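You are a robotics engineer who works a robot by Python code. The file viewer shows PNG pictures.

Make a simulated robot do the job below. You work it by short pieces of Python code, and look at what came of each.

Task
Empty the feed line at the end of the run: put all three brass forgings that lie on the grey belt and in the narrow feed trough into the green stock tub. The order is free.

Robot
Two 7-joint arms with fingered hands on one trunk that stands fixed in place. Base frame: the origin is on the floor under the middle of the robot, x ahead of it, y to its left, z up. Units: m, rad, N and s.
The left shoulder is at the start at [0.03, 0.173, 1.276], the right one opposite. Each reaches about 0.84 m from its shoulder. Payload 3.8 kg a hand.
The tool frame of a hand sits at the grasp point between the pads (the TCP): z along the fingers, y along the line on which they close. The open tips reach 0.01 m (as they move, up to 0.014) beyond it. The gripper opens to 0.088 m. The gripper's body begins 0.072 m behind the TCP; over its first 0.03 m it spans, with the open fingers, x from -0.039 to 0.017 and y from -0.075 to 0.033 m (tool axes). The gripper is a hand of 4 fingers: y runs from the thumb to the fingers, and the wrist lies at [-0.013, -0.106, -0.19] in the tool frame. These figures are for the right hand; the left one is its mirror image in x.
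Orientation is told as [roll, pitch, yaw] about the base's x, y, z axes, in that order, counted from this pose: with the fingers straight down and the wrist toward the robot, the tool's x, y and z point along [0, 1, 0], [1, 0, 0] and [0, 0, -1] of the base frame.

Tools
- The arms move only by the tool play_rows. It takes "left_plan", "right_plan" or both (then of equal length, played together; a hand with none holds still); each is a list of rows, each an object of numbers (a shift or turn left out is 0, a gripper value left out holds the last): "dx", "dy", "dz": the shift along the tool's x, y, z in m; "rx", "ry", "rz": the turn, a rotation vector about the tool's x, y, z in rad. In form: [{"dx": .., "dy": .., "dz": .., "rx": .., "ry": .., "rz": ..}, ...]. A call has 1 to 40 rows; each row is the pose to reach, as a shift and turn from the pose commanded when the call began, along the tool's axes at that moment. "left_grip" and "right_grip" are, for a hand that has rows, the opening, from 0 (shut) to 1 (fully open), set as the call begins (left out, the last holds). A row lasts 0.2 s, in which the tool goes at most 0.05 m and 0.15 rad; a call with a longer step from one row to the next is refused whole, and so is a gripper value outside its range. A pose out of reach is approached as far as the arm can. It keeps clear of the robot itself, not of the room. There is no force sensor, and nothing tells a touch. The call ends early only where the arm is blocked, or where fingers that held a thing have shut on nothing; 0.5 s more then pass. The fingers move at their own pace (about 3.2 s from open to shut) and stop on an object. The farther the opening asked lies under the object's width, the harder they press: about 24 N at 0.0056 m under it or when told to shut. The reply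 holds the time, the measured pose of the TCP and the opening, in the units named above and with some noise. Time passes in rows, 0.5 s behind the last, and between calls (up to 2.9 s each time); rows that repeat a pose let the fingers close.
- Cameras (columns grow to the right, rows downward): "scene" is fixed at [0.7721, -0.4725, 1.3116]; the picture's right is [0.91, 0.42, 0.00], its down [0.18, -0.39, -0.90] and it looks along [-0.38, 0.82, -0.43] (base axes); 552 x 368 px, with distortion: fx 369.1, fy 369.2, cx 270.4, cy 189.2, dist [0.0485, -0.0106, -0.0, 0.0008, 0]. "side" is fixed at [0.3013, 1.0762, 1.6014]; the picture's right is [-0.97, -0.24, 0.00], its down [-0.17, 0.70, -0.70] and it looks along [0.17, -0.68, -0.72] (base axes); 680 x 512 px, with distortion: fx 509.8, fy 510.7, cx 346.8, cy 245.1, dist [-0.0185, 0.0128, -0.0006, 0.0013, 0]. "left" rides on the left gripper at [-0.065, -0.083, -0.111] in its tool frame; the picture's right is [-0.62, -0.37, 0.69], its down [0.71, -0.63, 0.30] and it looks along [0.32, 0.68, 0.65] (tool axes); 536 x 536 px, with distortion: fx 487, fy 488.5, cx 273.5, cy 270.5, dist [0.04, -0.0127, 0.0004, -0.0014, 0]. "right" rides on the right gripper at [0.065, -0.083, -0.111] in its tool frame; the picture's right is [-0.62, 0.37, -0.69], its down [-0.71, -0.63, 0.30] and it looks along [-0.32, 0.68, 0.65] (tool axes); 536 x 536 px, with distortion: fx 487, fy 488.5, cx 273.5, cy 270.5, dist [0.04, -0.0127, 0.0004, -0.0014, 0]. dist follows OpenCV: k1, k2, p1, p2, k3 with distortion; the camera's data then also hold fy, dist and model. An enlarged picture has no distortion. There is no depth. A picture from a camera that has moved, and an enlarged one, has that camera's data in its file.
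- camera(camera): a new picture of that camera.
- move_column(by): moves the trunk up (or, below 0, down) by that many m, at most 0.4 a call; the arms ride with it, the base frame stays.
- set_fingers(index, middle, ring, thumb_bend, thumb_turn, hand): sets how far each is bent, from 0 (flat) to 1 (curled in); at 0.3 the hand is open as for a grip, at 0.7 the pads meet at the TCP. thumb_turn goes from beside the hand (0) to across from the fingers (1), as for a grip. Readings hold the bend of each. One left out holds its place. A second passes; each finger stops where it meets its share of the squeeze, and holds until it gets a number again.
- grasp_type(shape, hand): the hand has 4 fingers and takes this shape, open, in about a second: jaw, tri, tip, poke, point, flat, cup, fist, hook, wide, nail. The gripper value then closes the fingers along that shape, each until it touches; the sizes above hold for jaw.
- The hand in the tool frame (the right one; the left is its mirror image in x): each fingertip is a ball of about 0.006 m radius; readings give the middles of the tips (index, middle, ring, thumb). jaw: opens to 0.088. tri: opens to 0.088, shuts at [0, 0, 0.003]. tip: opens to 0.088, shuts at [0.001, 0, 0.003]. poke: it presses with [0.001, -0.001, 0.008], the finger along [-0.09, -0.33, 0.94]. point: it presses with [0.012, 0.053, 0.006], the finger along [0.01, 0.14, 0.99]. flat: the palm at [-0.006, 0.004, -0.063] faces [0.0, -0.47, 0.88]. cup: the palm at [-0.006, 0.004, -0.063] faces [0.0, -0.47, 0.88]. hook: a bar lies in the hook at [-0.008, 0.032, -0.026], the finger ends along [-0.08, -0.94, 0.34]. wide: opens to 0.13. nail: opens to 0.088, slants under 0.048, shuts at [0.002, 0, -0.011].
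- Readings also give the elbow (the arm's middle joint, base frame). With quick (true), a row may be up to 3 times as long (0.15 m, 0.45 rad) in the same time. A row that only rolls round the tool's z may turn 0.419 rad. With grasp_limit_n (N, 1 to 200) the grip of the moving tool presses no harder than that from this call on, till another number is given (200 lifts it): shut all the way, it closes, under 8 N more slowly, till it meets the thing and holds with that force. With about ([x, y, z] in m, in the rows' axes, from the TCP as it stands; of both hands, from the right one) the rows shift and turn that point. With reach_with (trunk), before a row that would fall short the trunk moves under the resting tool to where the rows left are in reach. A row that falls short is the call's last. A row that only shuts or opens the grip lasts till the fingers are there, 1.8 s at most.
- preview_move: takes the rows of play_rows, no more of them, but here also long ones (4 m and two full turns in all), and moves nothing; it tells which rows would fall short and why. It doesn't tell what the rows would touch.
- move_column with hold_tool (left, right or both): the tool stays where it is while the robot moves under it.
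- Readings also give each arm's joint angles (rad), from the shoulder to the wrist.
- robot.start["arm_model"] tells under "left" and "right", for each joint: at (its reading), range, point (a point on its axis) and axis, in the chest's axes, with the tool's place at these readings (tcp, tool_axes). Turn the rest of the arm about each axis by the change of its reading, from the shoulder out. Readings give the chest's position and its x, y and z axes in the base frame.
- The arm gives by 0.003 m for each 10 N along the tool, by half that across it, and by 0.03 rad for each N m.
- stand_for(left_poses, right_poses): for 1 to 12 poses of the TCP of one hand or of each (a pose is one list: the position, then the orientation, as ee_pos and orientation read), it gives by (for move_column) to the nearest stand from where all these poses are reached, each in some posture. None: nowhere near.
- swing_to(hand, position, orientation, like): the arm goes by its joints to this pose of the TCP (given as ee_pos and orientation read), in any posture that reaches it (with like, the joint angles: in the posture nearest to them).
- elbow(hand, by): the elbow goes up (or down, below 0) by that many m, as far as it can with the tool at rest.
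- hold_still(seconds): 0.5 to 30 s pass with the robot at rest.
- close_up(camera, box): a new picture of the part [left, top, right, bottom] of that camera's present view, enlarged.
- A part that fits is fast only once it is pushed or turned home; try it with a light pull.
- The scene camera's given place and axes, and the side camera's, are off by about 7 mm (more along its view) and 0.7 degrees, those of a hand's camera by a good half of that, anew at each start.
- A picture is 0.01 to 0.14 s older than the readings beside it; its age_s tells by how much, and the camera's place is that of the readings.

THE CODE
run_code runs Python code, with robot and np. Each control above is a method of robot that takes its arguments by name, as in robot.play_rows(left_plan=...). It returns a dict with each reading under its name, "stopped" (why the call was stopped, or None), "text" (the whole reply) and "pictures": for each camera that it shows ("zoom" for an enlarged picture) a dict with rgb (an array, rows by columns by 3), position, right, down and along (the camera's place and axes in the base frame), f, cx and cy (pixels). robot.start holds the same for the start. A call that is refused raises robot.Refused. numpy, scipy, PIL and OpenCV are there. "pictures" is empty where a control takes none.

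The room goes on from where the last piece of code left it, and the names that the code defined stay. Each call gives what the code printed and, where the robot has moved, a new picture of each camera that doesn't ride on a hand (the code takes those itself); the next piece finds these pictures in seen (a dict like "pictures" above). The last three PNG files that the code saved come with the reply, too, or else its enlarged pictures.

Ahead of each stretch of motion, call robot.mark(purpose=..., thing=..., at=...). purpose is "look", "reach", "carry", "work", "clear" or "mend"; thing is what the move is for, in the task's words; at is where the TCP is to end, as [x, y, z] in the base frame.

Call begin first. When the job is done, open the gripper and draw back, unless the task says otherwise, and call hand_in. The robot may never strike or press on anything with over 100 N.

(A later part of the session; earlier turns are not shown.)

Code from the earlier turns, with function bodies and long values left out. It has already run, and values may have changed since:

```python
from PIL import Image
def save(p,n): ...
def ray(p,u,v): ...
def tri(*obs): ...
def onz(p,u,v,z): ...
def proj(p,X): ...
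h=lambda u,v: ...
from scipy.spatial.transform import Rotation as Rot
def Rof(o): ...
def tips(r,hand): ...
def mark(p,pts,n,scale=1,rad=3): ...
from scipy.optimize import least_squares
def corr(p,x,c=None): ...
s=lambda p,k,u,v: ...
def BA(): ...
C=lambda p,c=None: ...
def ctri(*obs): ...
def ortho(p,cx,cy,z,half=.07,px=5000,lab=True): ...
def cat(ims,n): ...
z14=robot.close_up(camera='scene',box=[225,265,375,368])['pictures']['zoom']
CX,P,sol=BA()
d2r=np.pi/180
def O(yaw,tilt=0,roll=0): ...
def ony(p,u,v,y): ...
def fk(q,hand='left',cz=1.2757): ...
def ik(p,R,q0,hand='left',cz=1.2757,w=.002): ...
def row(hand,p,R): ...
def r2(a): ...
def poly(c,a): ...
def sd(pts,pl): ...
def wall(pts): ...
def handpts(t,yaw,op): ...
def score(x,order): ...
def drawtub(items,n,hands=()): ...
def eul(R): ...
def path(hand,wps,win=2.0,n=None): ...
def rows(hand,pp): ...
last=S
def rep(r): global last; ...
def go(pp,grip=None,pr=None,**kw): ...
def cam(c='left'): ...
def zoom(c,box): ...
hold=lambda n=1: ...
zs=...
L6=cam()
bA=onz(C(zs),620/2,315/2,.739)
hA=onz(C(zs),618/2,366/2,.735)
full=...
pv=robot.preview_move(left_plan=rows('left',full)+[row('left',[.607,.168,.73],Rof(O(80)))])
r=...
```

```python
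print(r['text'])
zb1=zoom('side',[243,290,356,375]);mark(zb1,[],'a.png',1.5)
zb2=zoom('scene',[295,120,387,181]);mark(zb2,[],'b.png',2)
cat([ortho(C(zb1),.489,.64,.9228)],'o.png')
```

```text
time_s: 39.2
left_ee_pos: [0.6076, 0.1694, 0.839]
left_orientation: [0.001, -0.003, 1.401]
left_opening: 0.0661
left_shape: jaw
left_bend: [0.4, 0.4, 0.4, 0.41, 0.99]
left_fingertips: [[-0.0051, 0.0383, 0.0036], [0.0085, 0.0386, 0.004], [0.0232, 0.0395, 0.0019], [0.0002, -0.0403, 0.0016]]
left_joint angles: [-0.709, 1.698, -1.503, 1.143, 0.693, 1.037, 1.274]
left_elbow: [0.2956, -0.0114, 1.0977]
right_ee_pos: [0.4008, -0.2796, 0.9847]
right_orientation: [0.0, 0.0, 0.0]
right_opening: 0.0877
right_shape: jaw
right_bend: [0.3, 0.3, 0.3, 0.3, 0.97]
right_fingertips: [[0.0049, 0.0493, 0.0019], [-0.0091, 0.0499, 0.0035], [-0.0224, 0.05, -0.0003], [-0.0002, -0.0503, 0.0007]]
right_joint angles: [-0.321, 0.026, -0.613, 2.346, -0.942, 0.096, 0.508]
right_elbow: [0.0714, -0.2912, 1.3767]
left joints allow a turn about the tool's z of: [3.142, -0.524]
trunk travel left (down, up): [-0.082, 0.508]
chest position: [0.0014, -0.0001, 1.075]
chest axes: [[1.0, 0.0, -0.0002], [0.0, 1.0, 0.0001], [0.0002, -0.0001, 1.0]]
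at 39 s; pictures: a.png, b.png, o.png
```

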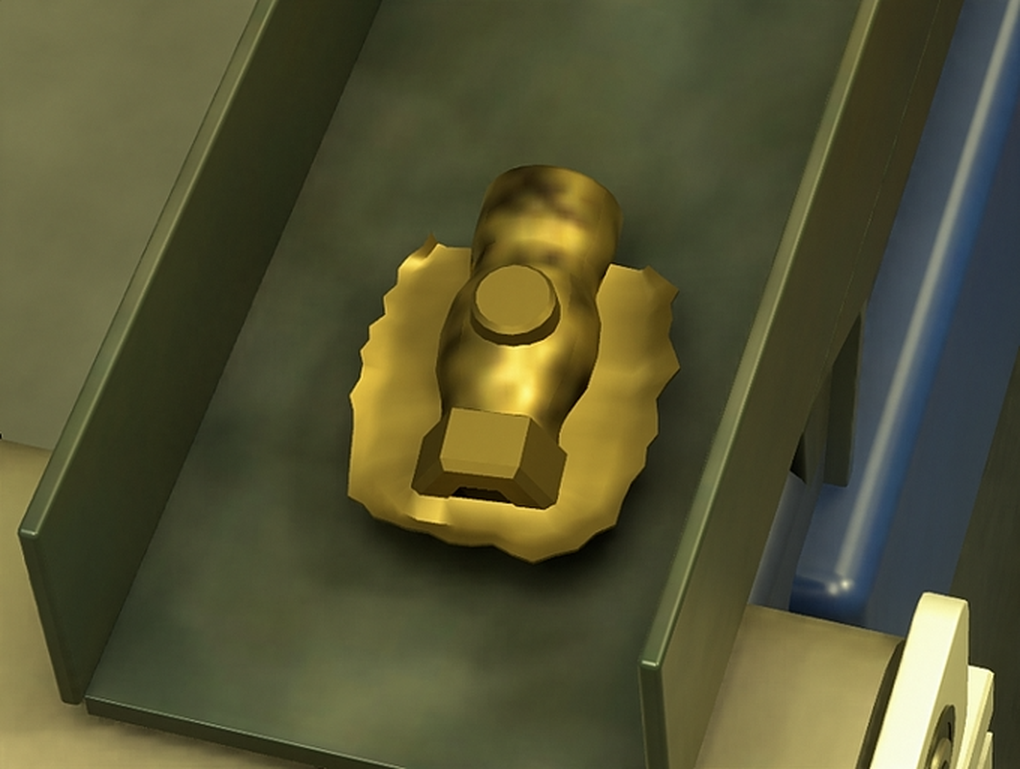

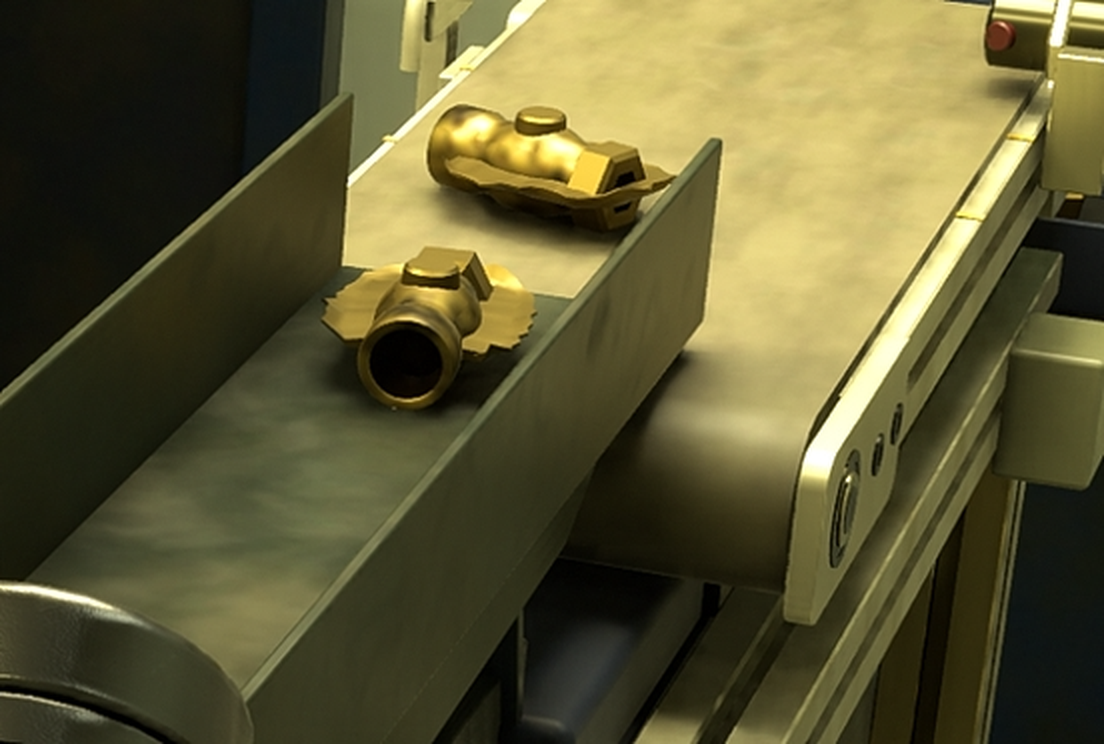

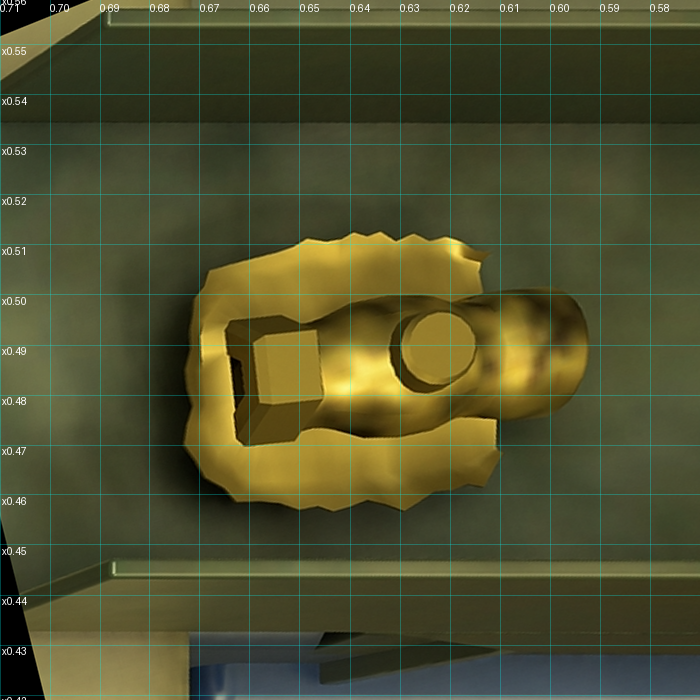

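```python
bB=ctri((zb1,515/1.5,299/1.5),(zb2,432/2,266/2));hB=ctri((zb1,485/1.5,437/1.5),(zb2,446/2,254/2));print(bB,hB)
pp=path('left',[([.60,.18,.96],O(81),.04),([.58,.27,1.01],O(84),.045),([.492,.60,1.005],O(94),.045),([.487,.637,.975],O(95,-2),.03),([.487,.637,.9205],O(95,-2),.016)])
pv=robot.preview_move(left_plan=rows('left',pp));print(len(pp),pv['text'])
if 'every row' in pv['text'] and np.linalg.norm(bB[0][:2]-[.485,.6325])<.002:
    robot.mark(purpose='mend',thing='second brass forging, which slipped back into the feed trough',at=[.487,.637,.9205])
    r=go(pp,1.)
    L9=cam();mark(C(L9),[bB[0]],'l.png',1.5)
    mark(zoom('scene',[300,120,365,165]),[],'s2.png',1.6)
```

```text
(array([0.4846, 0.6333, 0.9394]), [0.0001, 0.0001]) (array([0.4819, 0.6586, 0.9348]), [0.0004, 0.0004])
20 every row is in reach
left fingertips at the last pose, as now bent (base frame): [[0.489, 0.675, 0.914], [0.475, 0.675, 0.915], [0.461, 0.674, 0.917], [0.491, 0.597, 0.919]]
stopped None t 43.4 pos [0.4881, 0.637, 0.92] ori [ 0.2  2.2 94.9] open 0.0862 bend [0.31, 0.3, 0.3, 0.3, 0.97] elbow [0.3262, 0.2892, 1.1501] q [0.154, 1.213, -1.478, 0.951, 0.677, 0.894, 0.719] chest 1.0753
at 43 s; pictures: scene, side, l.png, s2.png
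```

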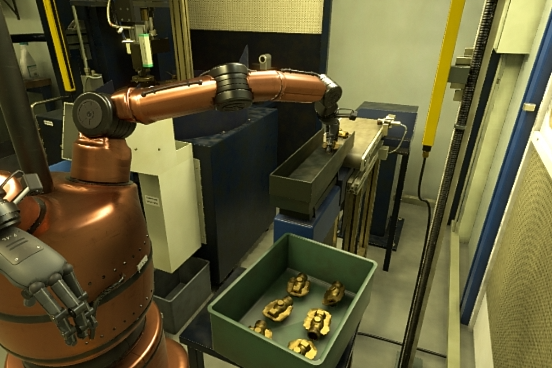

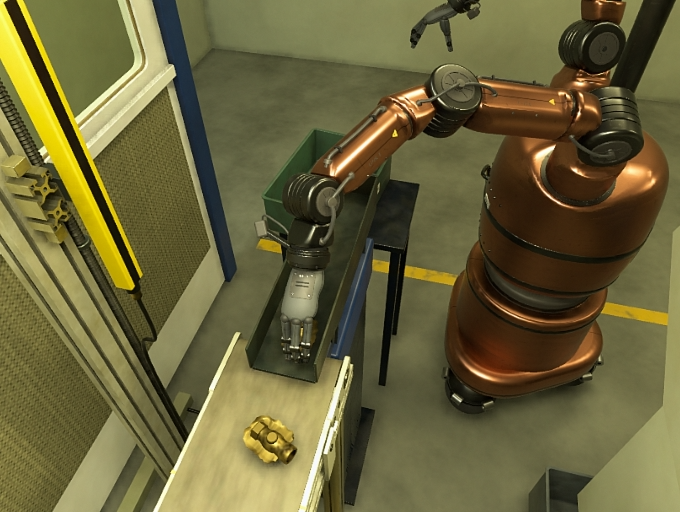

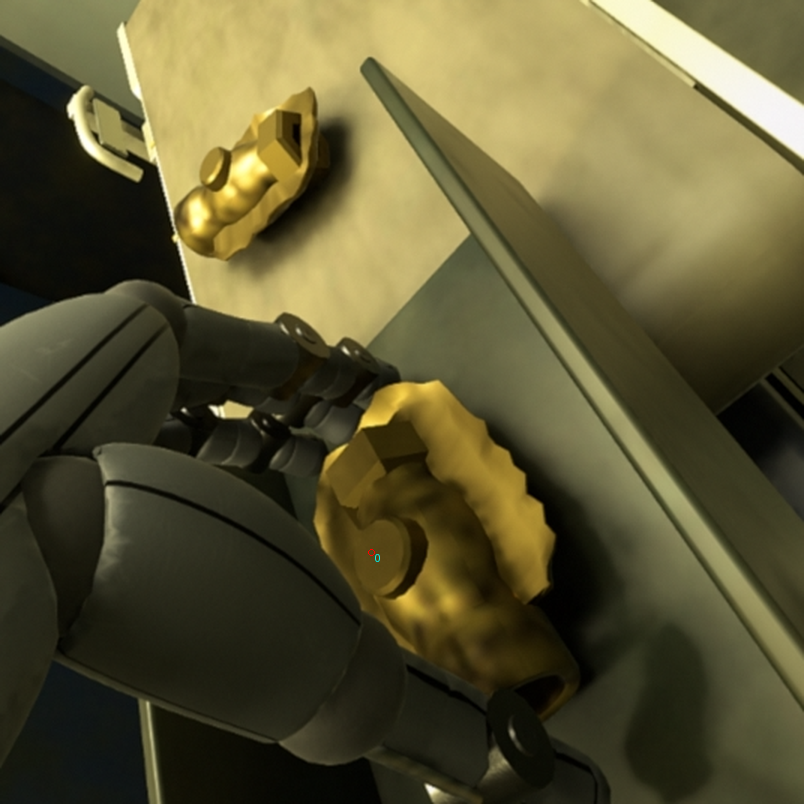

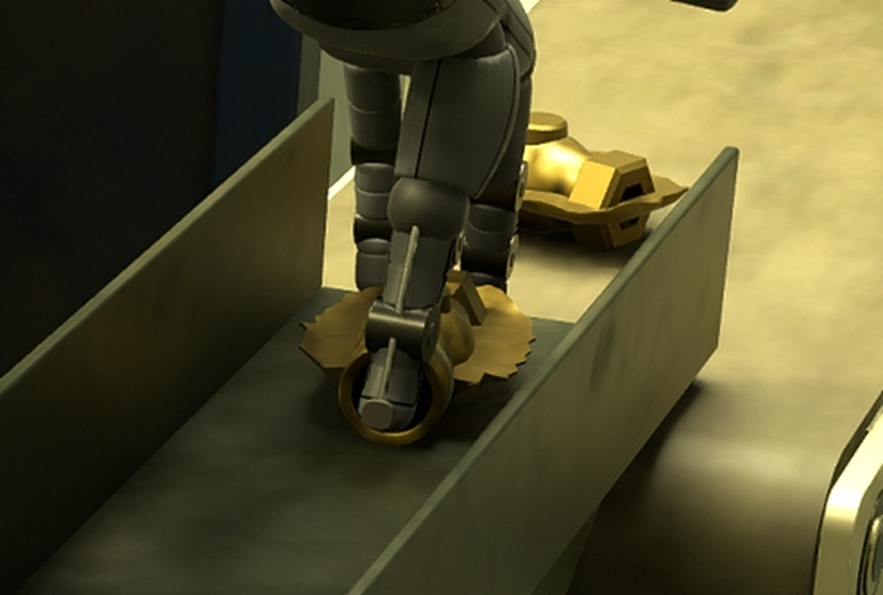

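```python
r=go(hold(),.05/.088,grasp_limit_n=22)
print(r['left_fingertips'])
L9=cam();mark(C(L9),[bB[0]],'l.png',1.5)
mark(zoom('scene',[300,120,365,165]),[],'s2.png',1.6)
mark(zoom('side',[245,295,355,380]),[],'s.png',1.5)
```

```text
stopped None t 48.6 pos [0.4871, 0.6376, 0.9187] ori [ 0.2  2.2 94.9] open 0.0668 bend [0.4, 0.41, 0.41, 0.39, 0.99] elbow [0.3245, 0.2878, 1.1512] q [0.154, 1.213, -1.478, 0.953, 0.677, 0.892, 0.719] chest 1.0753
[[-0.0047, 0.0392, 0.0033], [0.0096, 0.0376, 0.0034], [0.0235, 0.0375, -0.0001], [0.0006, -0.0379, 0.0032]]
at 51 s; pictures: scene, side, l.png, s2.png, s.png
```

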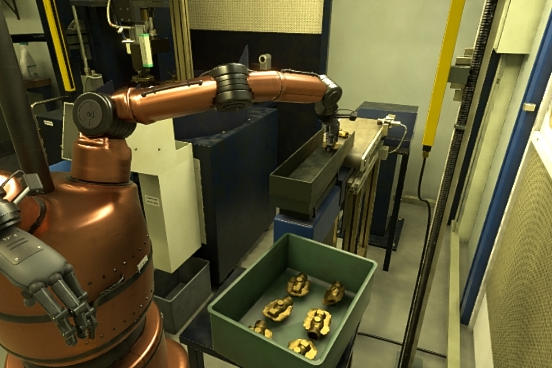

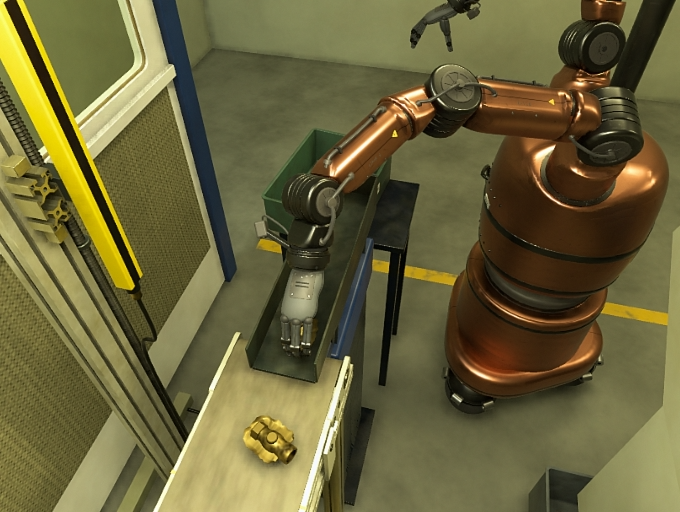

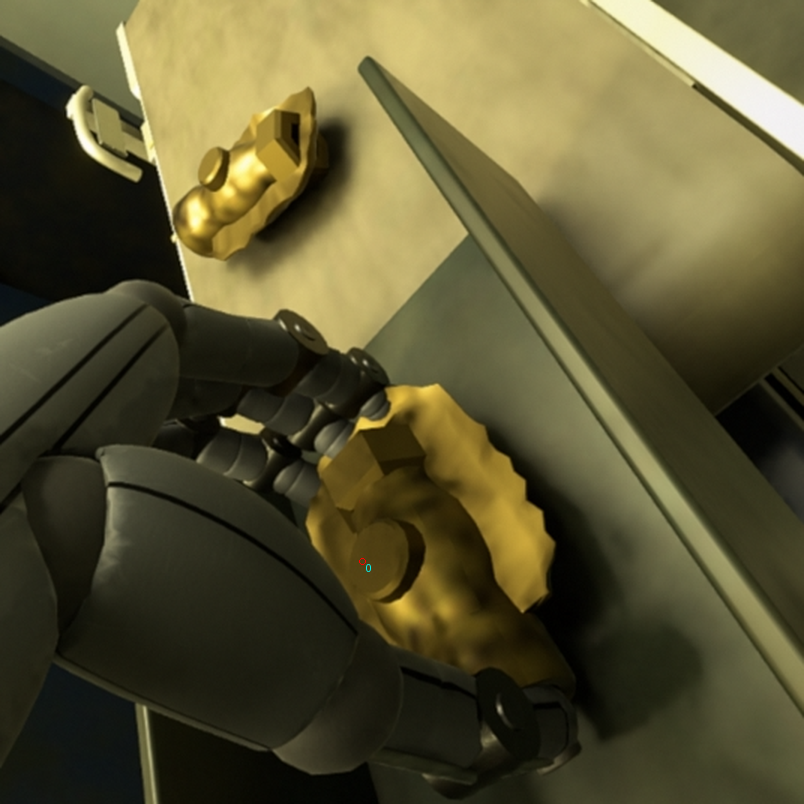

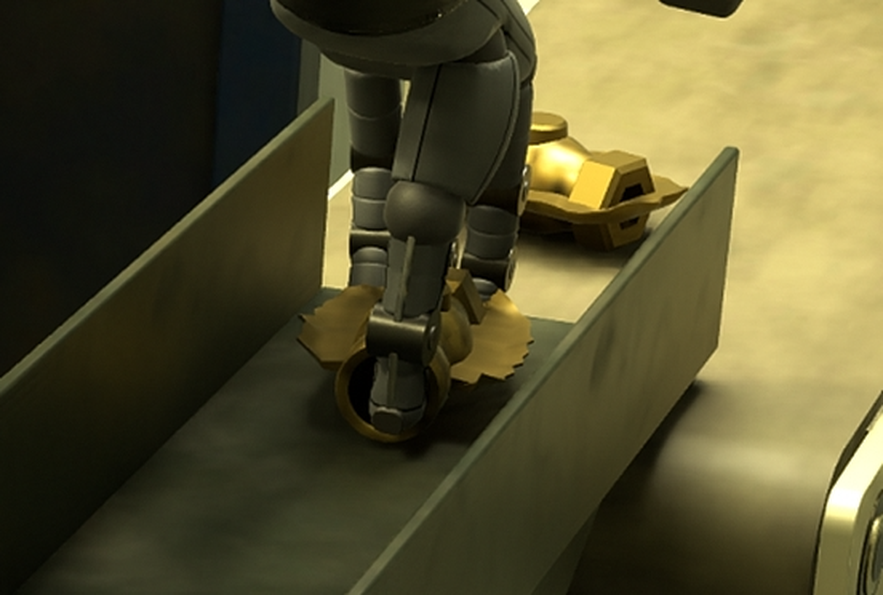

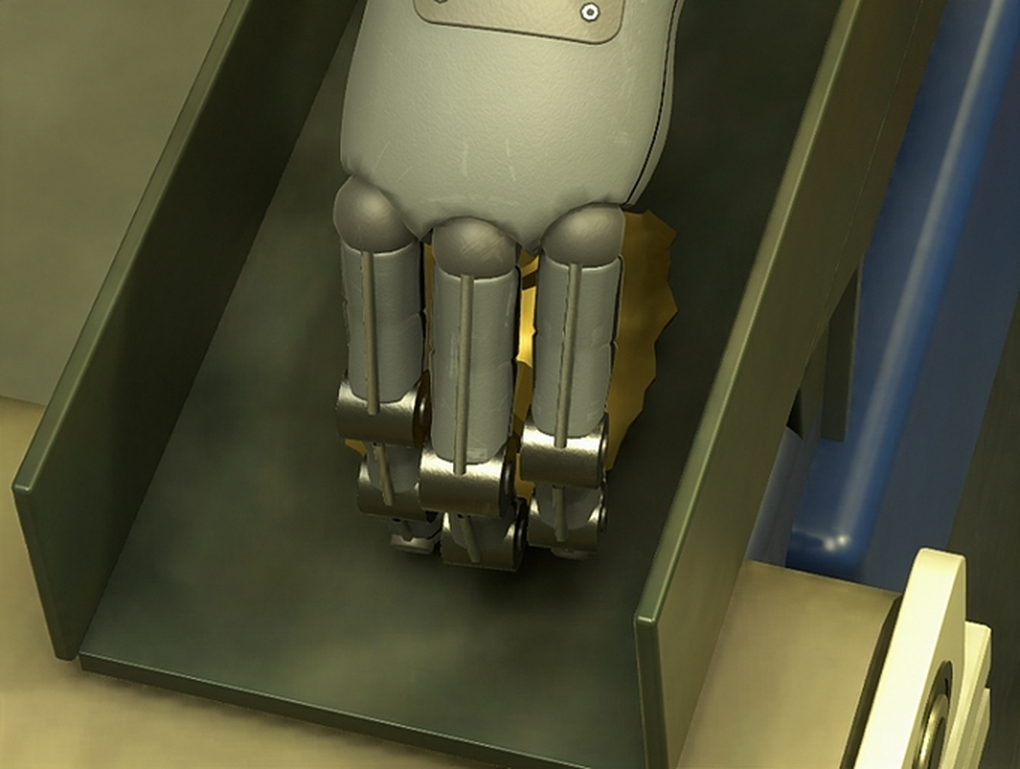

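```python
robot.mark(purpose='carry',thing='second brass forging from the feed trough to the green stock tub',at=[.605,.17,.73])
r=go(path('left',[([.487,.637,.94],O(95,-2),.01),([.487,.633,.975],O(95,-2),.02)],win=1.5))
print(r['left_fingertips'])
L9=cam();mark(C(L9),[],'l.png',1.5)
mark(zoom('scene',[295,105,375,160]),[],'s2.png',1.6)
```

```text
stopped None t 53.4 pos [0.4872, 0.6333, 0.9718] ori [ 0.1  2.2 94.9] open 0.0663 bend [0.4, 0.41, 0.42, 0.4, 0.99] elbow [0.3171, 0.2835, 1.1788] q [0.119, 1.134, -1.506, 0.927, 0.628, 0.977, 0.71] chest 1.0753
[[-0.0047, 0.0392, 0.0033], [0.0096, 0.0376, 0.0034], [0.0235, 0.0375, -0.0001], [0.0001, -0.0392, 0.0023]]
at 55 s; pictures: scene, side, l.png, s2.png
```

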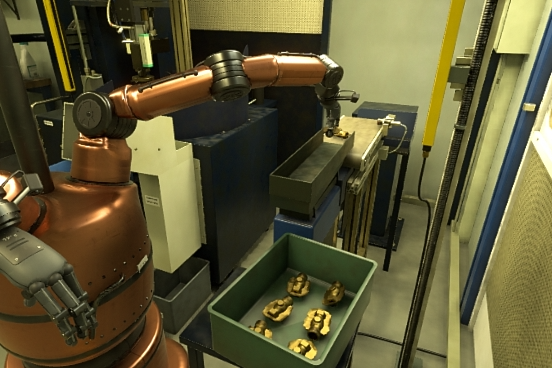

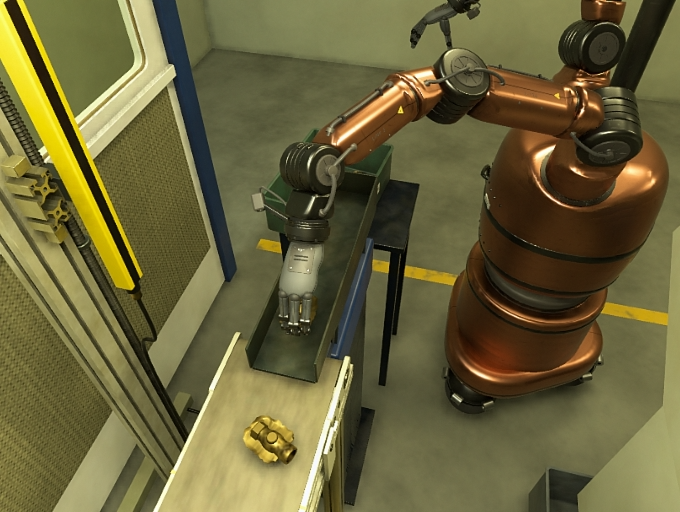

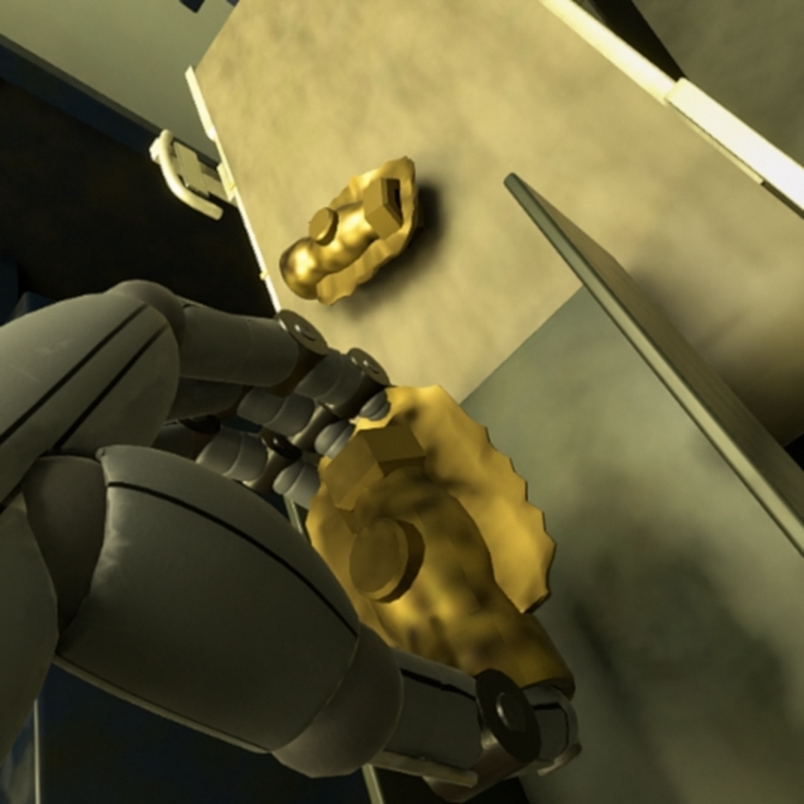

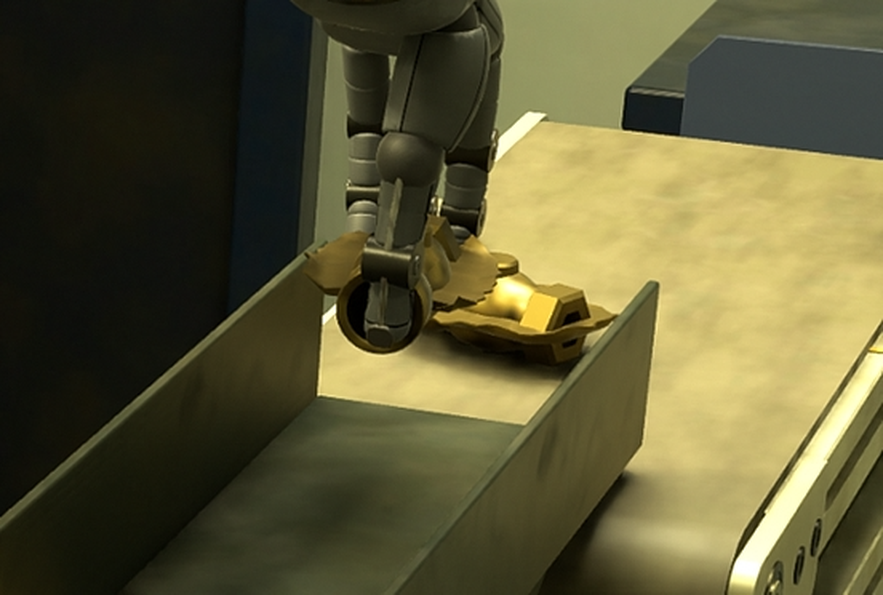

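```python
pp=path('left',[([.49,.60,.995],O(93,-1),.03),([.52,.32,.995],O(85,1,-4),.04),([.595,.18,.99],O(78,3,-10),.035),([.607,.170,.93],O(77,3,-12),.035),([.607,.170,.79],O(77,3,-12),.03)])
pv=robot.preview_move(left_plan=rows('left',pp)+[row('left',[.607,.17,.729],Rof(O(77,3,-12)))]);print(len(pp),pv['text'])
if 'every row' in pv['text']:
    r=go(pp)
    L8=cam();mark(C(L8),[],'l.png',1.5)
    zs2=zoom('scene',[230,190,410,340]);mark(zs2,[],'s.png',2)
```

```text
22 every row is in reach
left fingertips at the last pose, as now bent (base frame): [[0.621, 0.207, 0.728], [0.608, 0.209, 0.725], [0.594, 0.213, 0.725], [0.599, 0.132, 0.723]]
stopped None t 62.2 pos [0.6069, 0.1681, 0.7864] ori [-12.   -3.2  76.9] open 0.0642 bend [0.4, 0.41, 0.42, 0.41, 0.99] elbow [0.2716, -0.042, 1.0734] q [-0.803, 1.798, -1.415, 1.384, 0.829, 0.641, 1.29] chest 1.0751
at 64 s; pictures: scene, side, l.png, s.png
```

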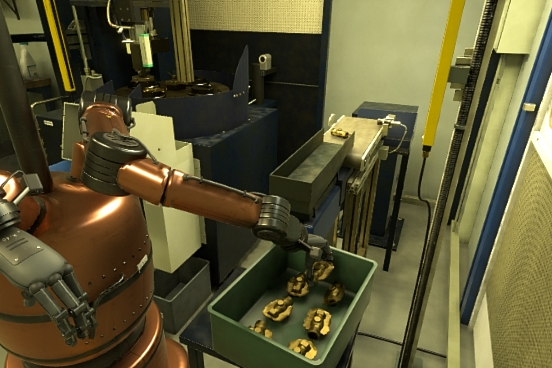

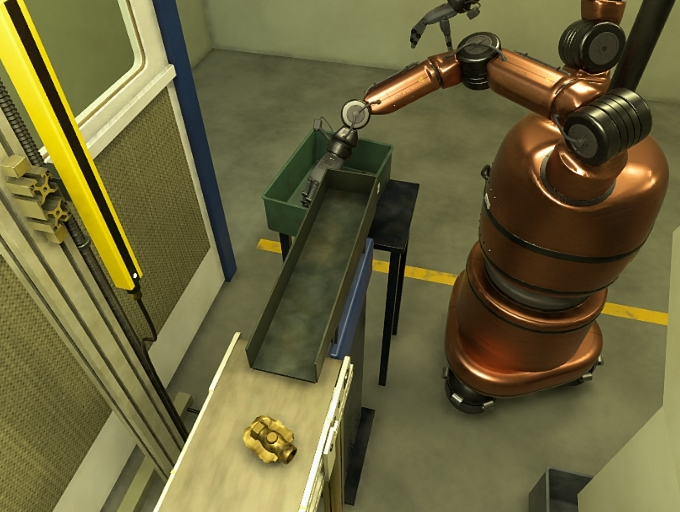

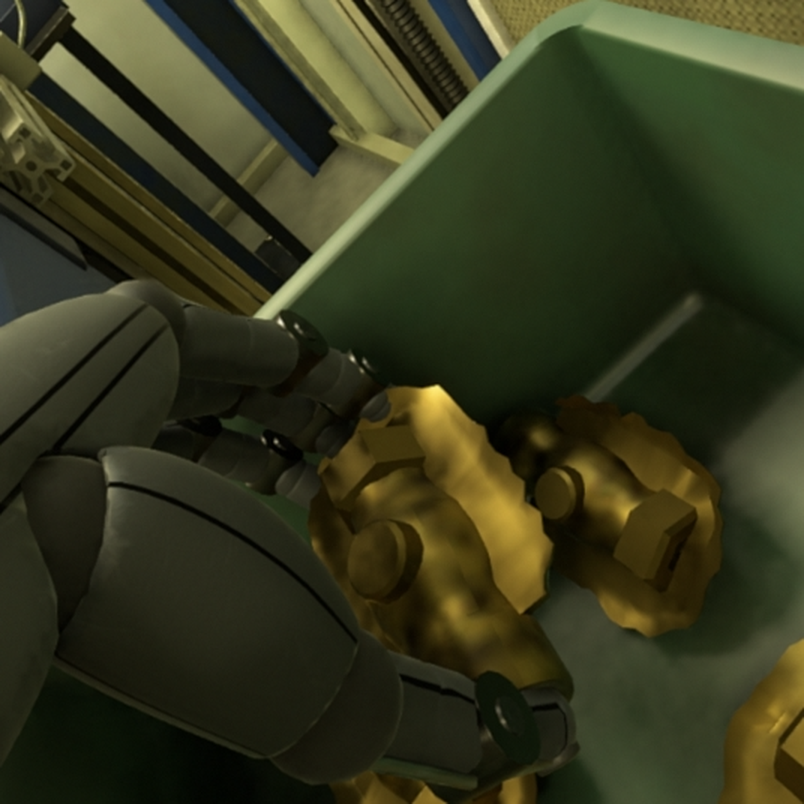

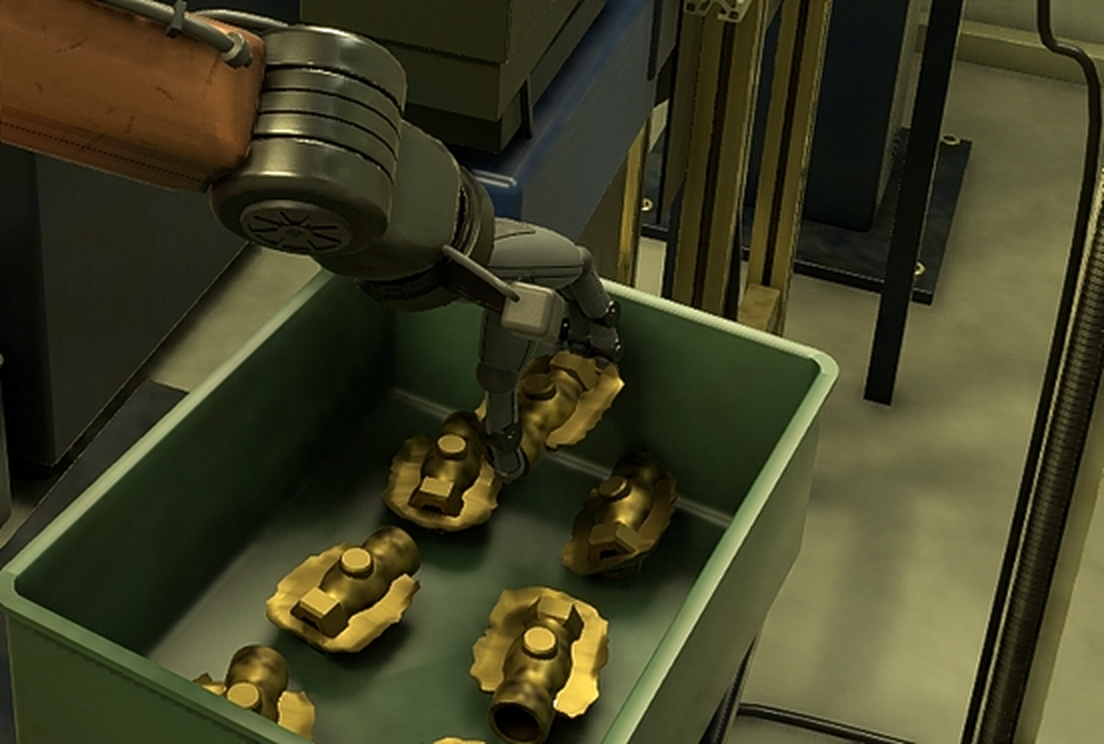

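```python
r=go(path('left',[([.607,.171,.745],O(77,3,-12),.02),([.607,.171,.7305],O(77,3,-12),.01)],win=1.5))
if not r['stopped']:
    robot.mark(purpose='clear',thing='second brass forging in the green stock tub',at=[.60,.165,.86])
    r=go(hold(),.076/.088)
    L8=cam();mark(C(L8),[],'l.png',1.5)
    zs2=zoom('scene',[260,240,390,340]);mark(zs2,[],'s.png',2)
```

```text
stopped None t 67.4 pos [0.6075, 0.1714, 0.7285] ori [-12.   -3.2  76.9] open 0.0653 bend [0.41, 0.42, 0.42, 0.4, 0.99] elbow [0.2794, -0.0283, 1.0363] q [-0.735, 1.881, -1.37, 1.295, 0.798, 0.59, 1.395] chest 1.0721
stopped None t 68.8 pos [0.6077, 0.1714, 0.7298] ori [-12.   -3.2  76.9] open 0.0746 bend [0.36, 0.37, 0.37, 0.37, 0.99] elbow [0.2805, -0.0274, 1.0361] q [-0.735, 1.88, -1.37, 1.295, 0.798, 0.592, 1.393] chest 1.0723
at 69 s; pictures: scene, side, l.png, s.png
```

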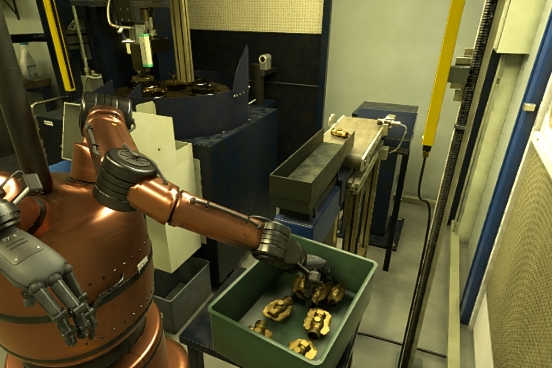

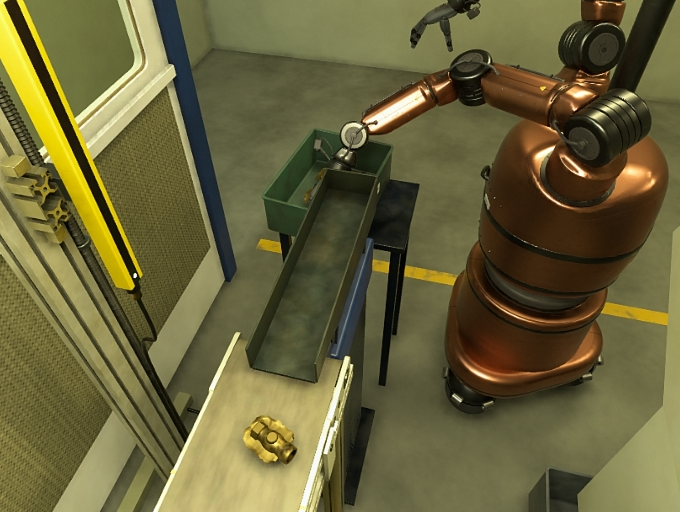

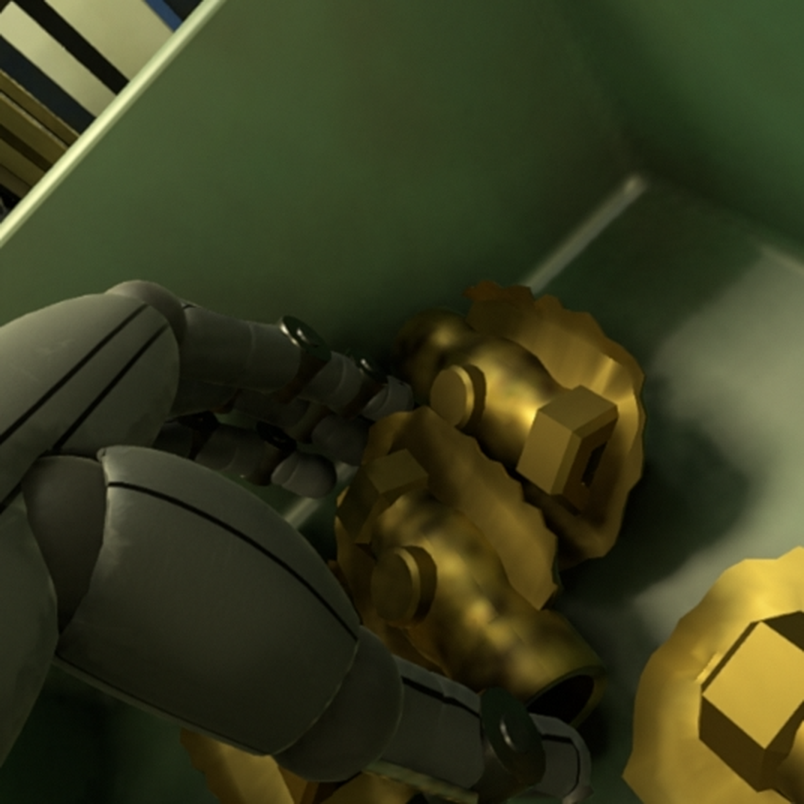

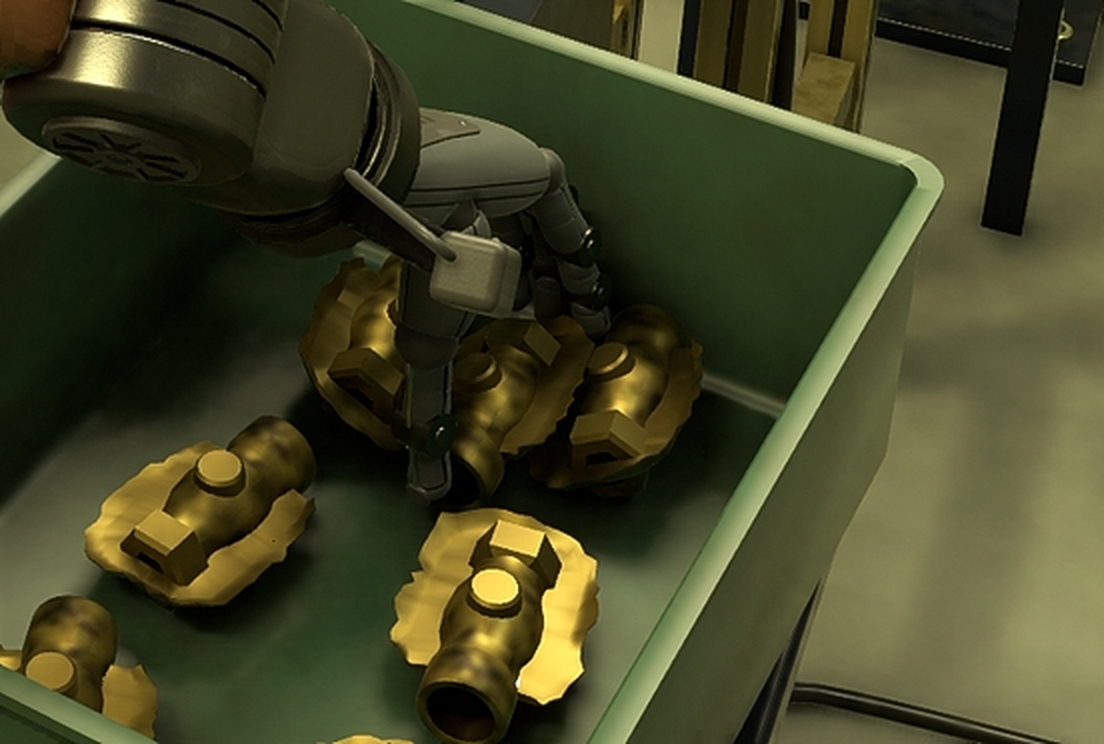

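```python
def gam(p,n,sc,g=.6): Image.fromarray((255*(p['rgb']/255.)**g).astype('uint8')).resize((int(p['rgb'].shape[1]*sc),int(p['rgb'].shape[0]*sc)),Image.LANCZOS).save(n)
zq=zoom('scene',[275,262,355,316]);gam(zq,'s.png',2)
zr=zoom('left',[100,376,420,536]);gam(zr,'l.png',1.6)
Rc=cam('right');gam(Rc,'r.png',1.2)
```

```text
at 69 s; pictures: s.png, l.png, r.png
```

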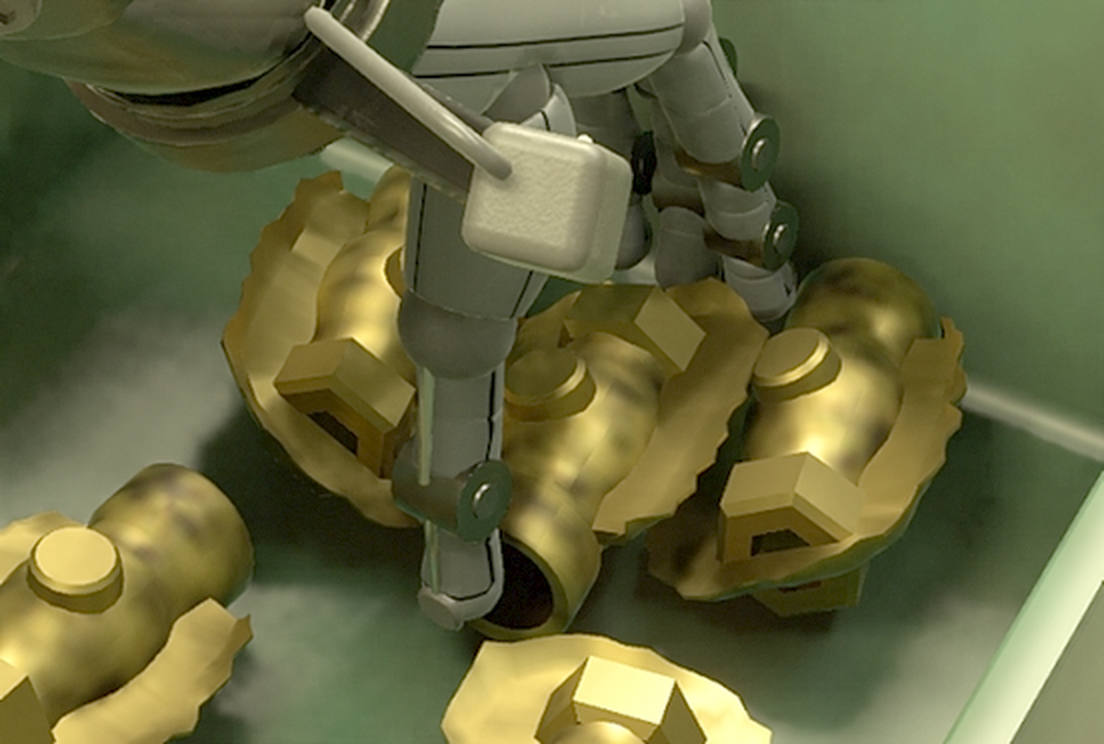

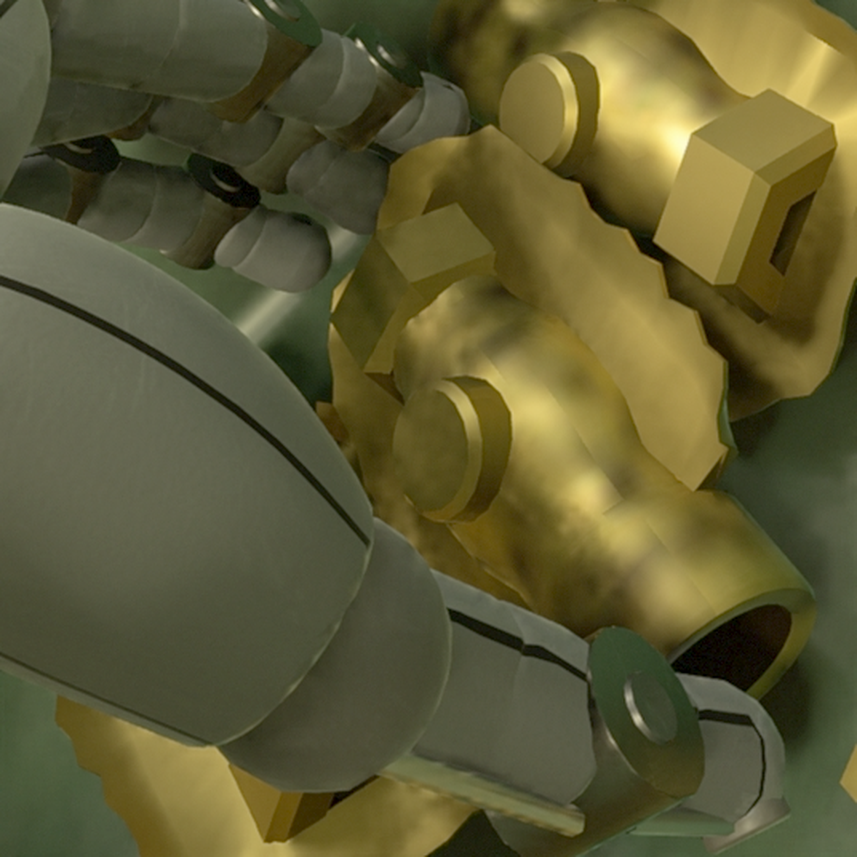

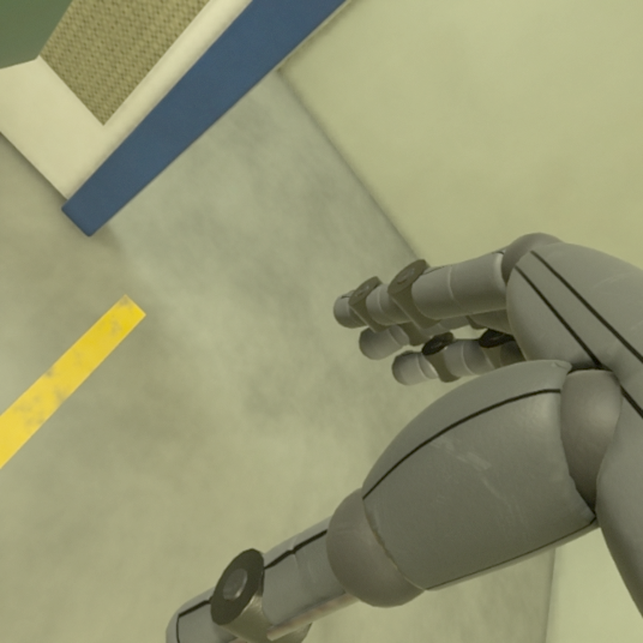

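```python
def fpose(x): return np.array(x[:3]),Rot.from_euler('xyz',x[3:6]).as_matrix()
def hexpt(a,k,rh=.0138): return np.array([a,rh*np.cos(k*np.pi/3),rh*np.sin(k*np.pi/3)])
AI,AO=.0203,.0312
def fit(obs,x0,zfix=None):
    def f(x):
        p,R=fpose(x);r=[]
        for m,(cm,u,v) in obs:
            c,d=ray(C(cm),u,v);w=p+R@m-c;r+=list((w-d*(w@d))/.0004)
        if zfix: r+=[(x[2]-zfix)/.0005,x[4]/.02]
        return r
    so=least_squares(f,x0);return so.x[:3].round(4),(so.x[3:]/d2r).round(1),round(so.cost,1)
print('s5',fit([(hexpt(AI,3),s(zq,2,294,346)),(hexpt(AO,3),s(zq,2,274,384)),(hexpt(AI,2),s(zq,2,353,338)),(hexpt(AO,2),s(zq,2,329,380)),(hexpt(AI,1),s(zq,2,415,389)),(hexpt(AO,1),s(zq,2,394,428))],[.555,.19,.7245,0,0,-85*d2r],.7245))
print('B boss',ctri(s(zq,2,545,372),s(zr,1.6,430,447)),'hex',ctri(s(zq,2,607,310),s(zr,1.6,372,300)),'mouth',ctri(s(zq,2,510,585),s(zr,1.6,738,660)))
print('A boss',ctri(s(zq,2,787,353),s(zr,1.6,533,110)),'hex',ctri(s(zq,2,765,485),s(zr,1.6,706,208)))
print(tips(last,'left'))
```

```text
s5 (array([0.5634, 0.1916, 0.7244]), array([-27.5,   1.2, -94.9]), np.float64(15.2))
B boss (array([0.6033, 0.1408, 0.7689]), [0.0008, 0.0008]) hex (array([0.6128, 0.1356, 0.7891]), [0.0002, 0.0002]) mouth (array([0.6045, 0.1257, 0.7382]), [0.001, 0.001])
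A boss (array([0.631 , 0.1802, 0.7496]), [0.0024, 0.0024]) hex (array([0.6346, 0.1564, 0.7442]), [0.0014, 0.0014])
[[0.62298045 0.21179778 0.72912357]
 [0.60753395 0.2142245  0.72595236]
 [0.59555212 0.21732794 0.72743712]
 [0.59674    0.12816514 0.72485374]]
at 69 s; pictures: none, as the robot has not moved
```

```python
for nm,a,b,z in[('B boss',(545,372),(430,447),.7395),('B hex',(607,310),(372,300),.7355),('B mouth',(510,585),(738,660),.7245),('A boss',(787,353),(533,110),.739),('A hex',(765,485),(706,208),.735)]:
    print(nm,onz(C(zq),a[0]/2,a[1]/2,z),onz(C(zr),b[0]/1.6,b[1]/1.6,z))
print('B',fit([(np.array([0,0,.0167]),s(zr,1.6,430,447)),(hexpt(AO,1),s(zr,1.6,377,231)),(hexpt(AI,1),s(zr,1.6,412,283)),(hexpt(AO,0),s(zr,1.6,457,204)),(hexpt(AI,0),s(zr,1.6,493,252)),(hexpt(AO,2),s(zr,1.6,331,316)),(hexpt(AI,2),s(zr,1.6,364,370)),(np.array([-.032,0,0]),s(zr,1.6,738,660)),(np.array([0,0,.0167]),s(zq,2,545,372))],[.603,.165,.725,-.4,0,77*d2r]))
print('A',fit([(np.array([0,0,.0167]),s(zr,1.6,533,110)),(hexpt(AI,1),s(zr,1.6,692,132)),(hexpt(AO,1),s(zr,1.6,756,174)),(hexpt(AI,2),s(zr,1.6,654,243)),(hexpt(AO,2),s(zr,1.6,717,284)),(hexpt(AI,0),s(zr,1.6,770,89)),(hexpt(AO,0),s(zr,1.6,834,125)),(np.array([0,0,.0167]),s(zq,2,787,353))],[.64,.195,.725,.5,0,-75*d2r]))
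print('s5 before',fit([(hexpt(AI,2),s(z14,2,510,151)),(hexpt(AO,2),s(z14,2,501,179)),(hexpt(AI,1),s(z14,2,555,159)),(hexpt(AO,1),s(z14,2,546,187)),(np.array([0,0,.0167]),s(z14,2,550,105))],[.555,.19,.7245,0,0,-85*d2r],.7245))
```

```text
B boss [0.5933 0.174  0.7395] [0.5959 0.1655 0.7395]
B hex [0.5967 0.1979 0.7355] [0.6002 0.1911 0.7355]
B mouth [0.5995 0.1399 0.7245] [0.6029 0.1322 0.7245]
A boss [0.6285 0.1962 0.739 ] [0.6307 0.1879 0.739 ]
A hex [0.6331 0.1682 0.735 ] [0.6343 0.1621 0.735 ]
B (array([0.6138, 0.1432, 0.7708]), array([-125.1,    8.8,   89.7]), np.float64(768.5))
A (array([0.6357, 0.1928, 0.7257]), array([ 21.9,  10.9, -83.6]), np.float64(72.0))
s5 before (array([0.5514, 0.1898, 0.7246]), array([  2. ,   1.8, -84.4]), np.float64(13.0))
at 69 s; pictures: none, as the robot has not moved
```

```python
pp=path('left',[([.605,.171,.765],O(77,3,-12),.018),([.585,.172,.785],O(78,0,-4),.025),([.543,.178,.78],O(80,-5,10),.025)],win=1.5)
pv=robot.preview_move(left_plan=rows('left',pp)+[row('left',[.531,.178,.733],Rof(O(80,-5,10)))]);print(len(pp),pv['text'])
if 'every row' in pv['text']:
    robot.mark(purpose='mend',thing='stock forging in the tub that rolled when the second forging was set down',at=[.532,.178,.734])
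    r=go(pp)
    r=robot.grasp_type(shape='poke',hand='left');rep(r);print(r['left_fingertips'],tips(r,'left'))
    L10=cam();gam(L10,'l.png',1.6)
    zq=zoom('scene',[265,245,365,312]);gam(zq,'s.png',2)
```

```text
7 every row is in reach
left fingertips at the last pose, as now bent (base frame): [[0.543, 0.219, 0.723], [0.528, 0.221, 0.726], [0.516, 0.224, 0.732], [0.522, 0.134, 0.734]]
stopped None t 70.7 pos [0.544, 0.1775, 0.7807] ori [10.   4.9 80.1] open 0.0764 bend [0.35, 0.36, 0.36, 0.36, 0.98] elbow [0.2919, -0.0143, 1.0977] q [-0.719, 1.67, -1.321, 1.316, 0.632, 0.969, 1.171] chest 1.0723
stopped None t 72.3 pos [0.5444, 0.1774, 0.7804] ori [ 9.9  4.9 80. ] open 0.0003 bend [0.68, 0.9, 0.91, 1.0, 0.92] elbow [0.2919, -0.0143, 1.0977] q [-0.719, 1.67, -1.321, 1.316, 0.634, 0.967, 1.173] chest 1.0723
[[-0.0015, 0.0041, 0.0034], [0.0076, -0.0027, -0.0357], [0.0211, -0.0056, -0.041], [-0.0101, 0.001, -0.0316]] [[0.54593593 0.18096715 0.77645838]
 [0.54311332 0.17803842 0.81697153]
 [0.53051726 0.17796541 0.8247229 ]
 [0.56013201 0.1781842  0.80961402]]
at 72 s; pictures: scene, side, l.png, s.png
```

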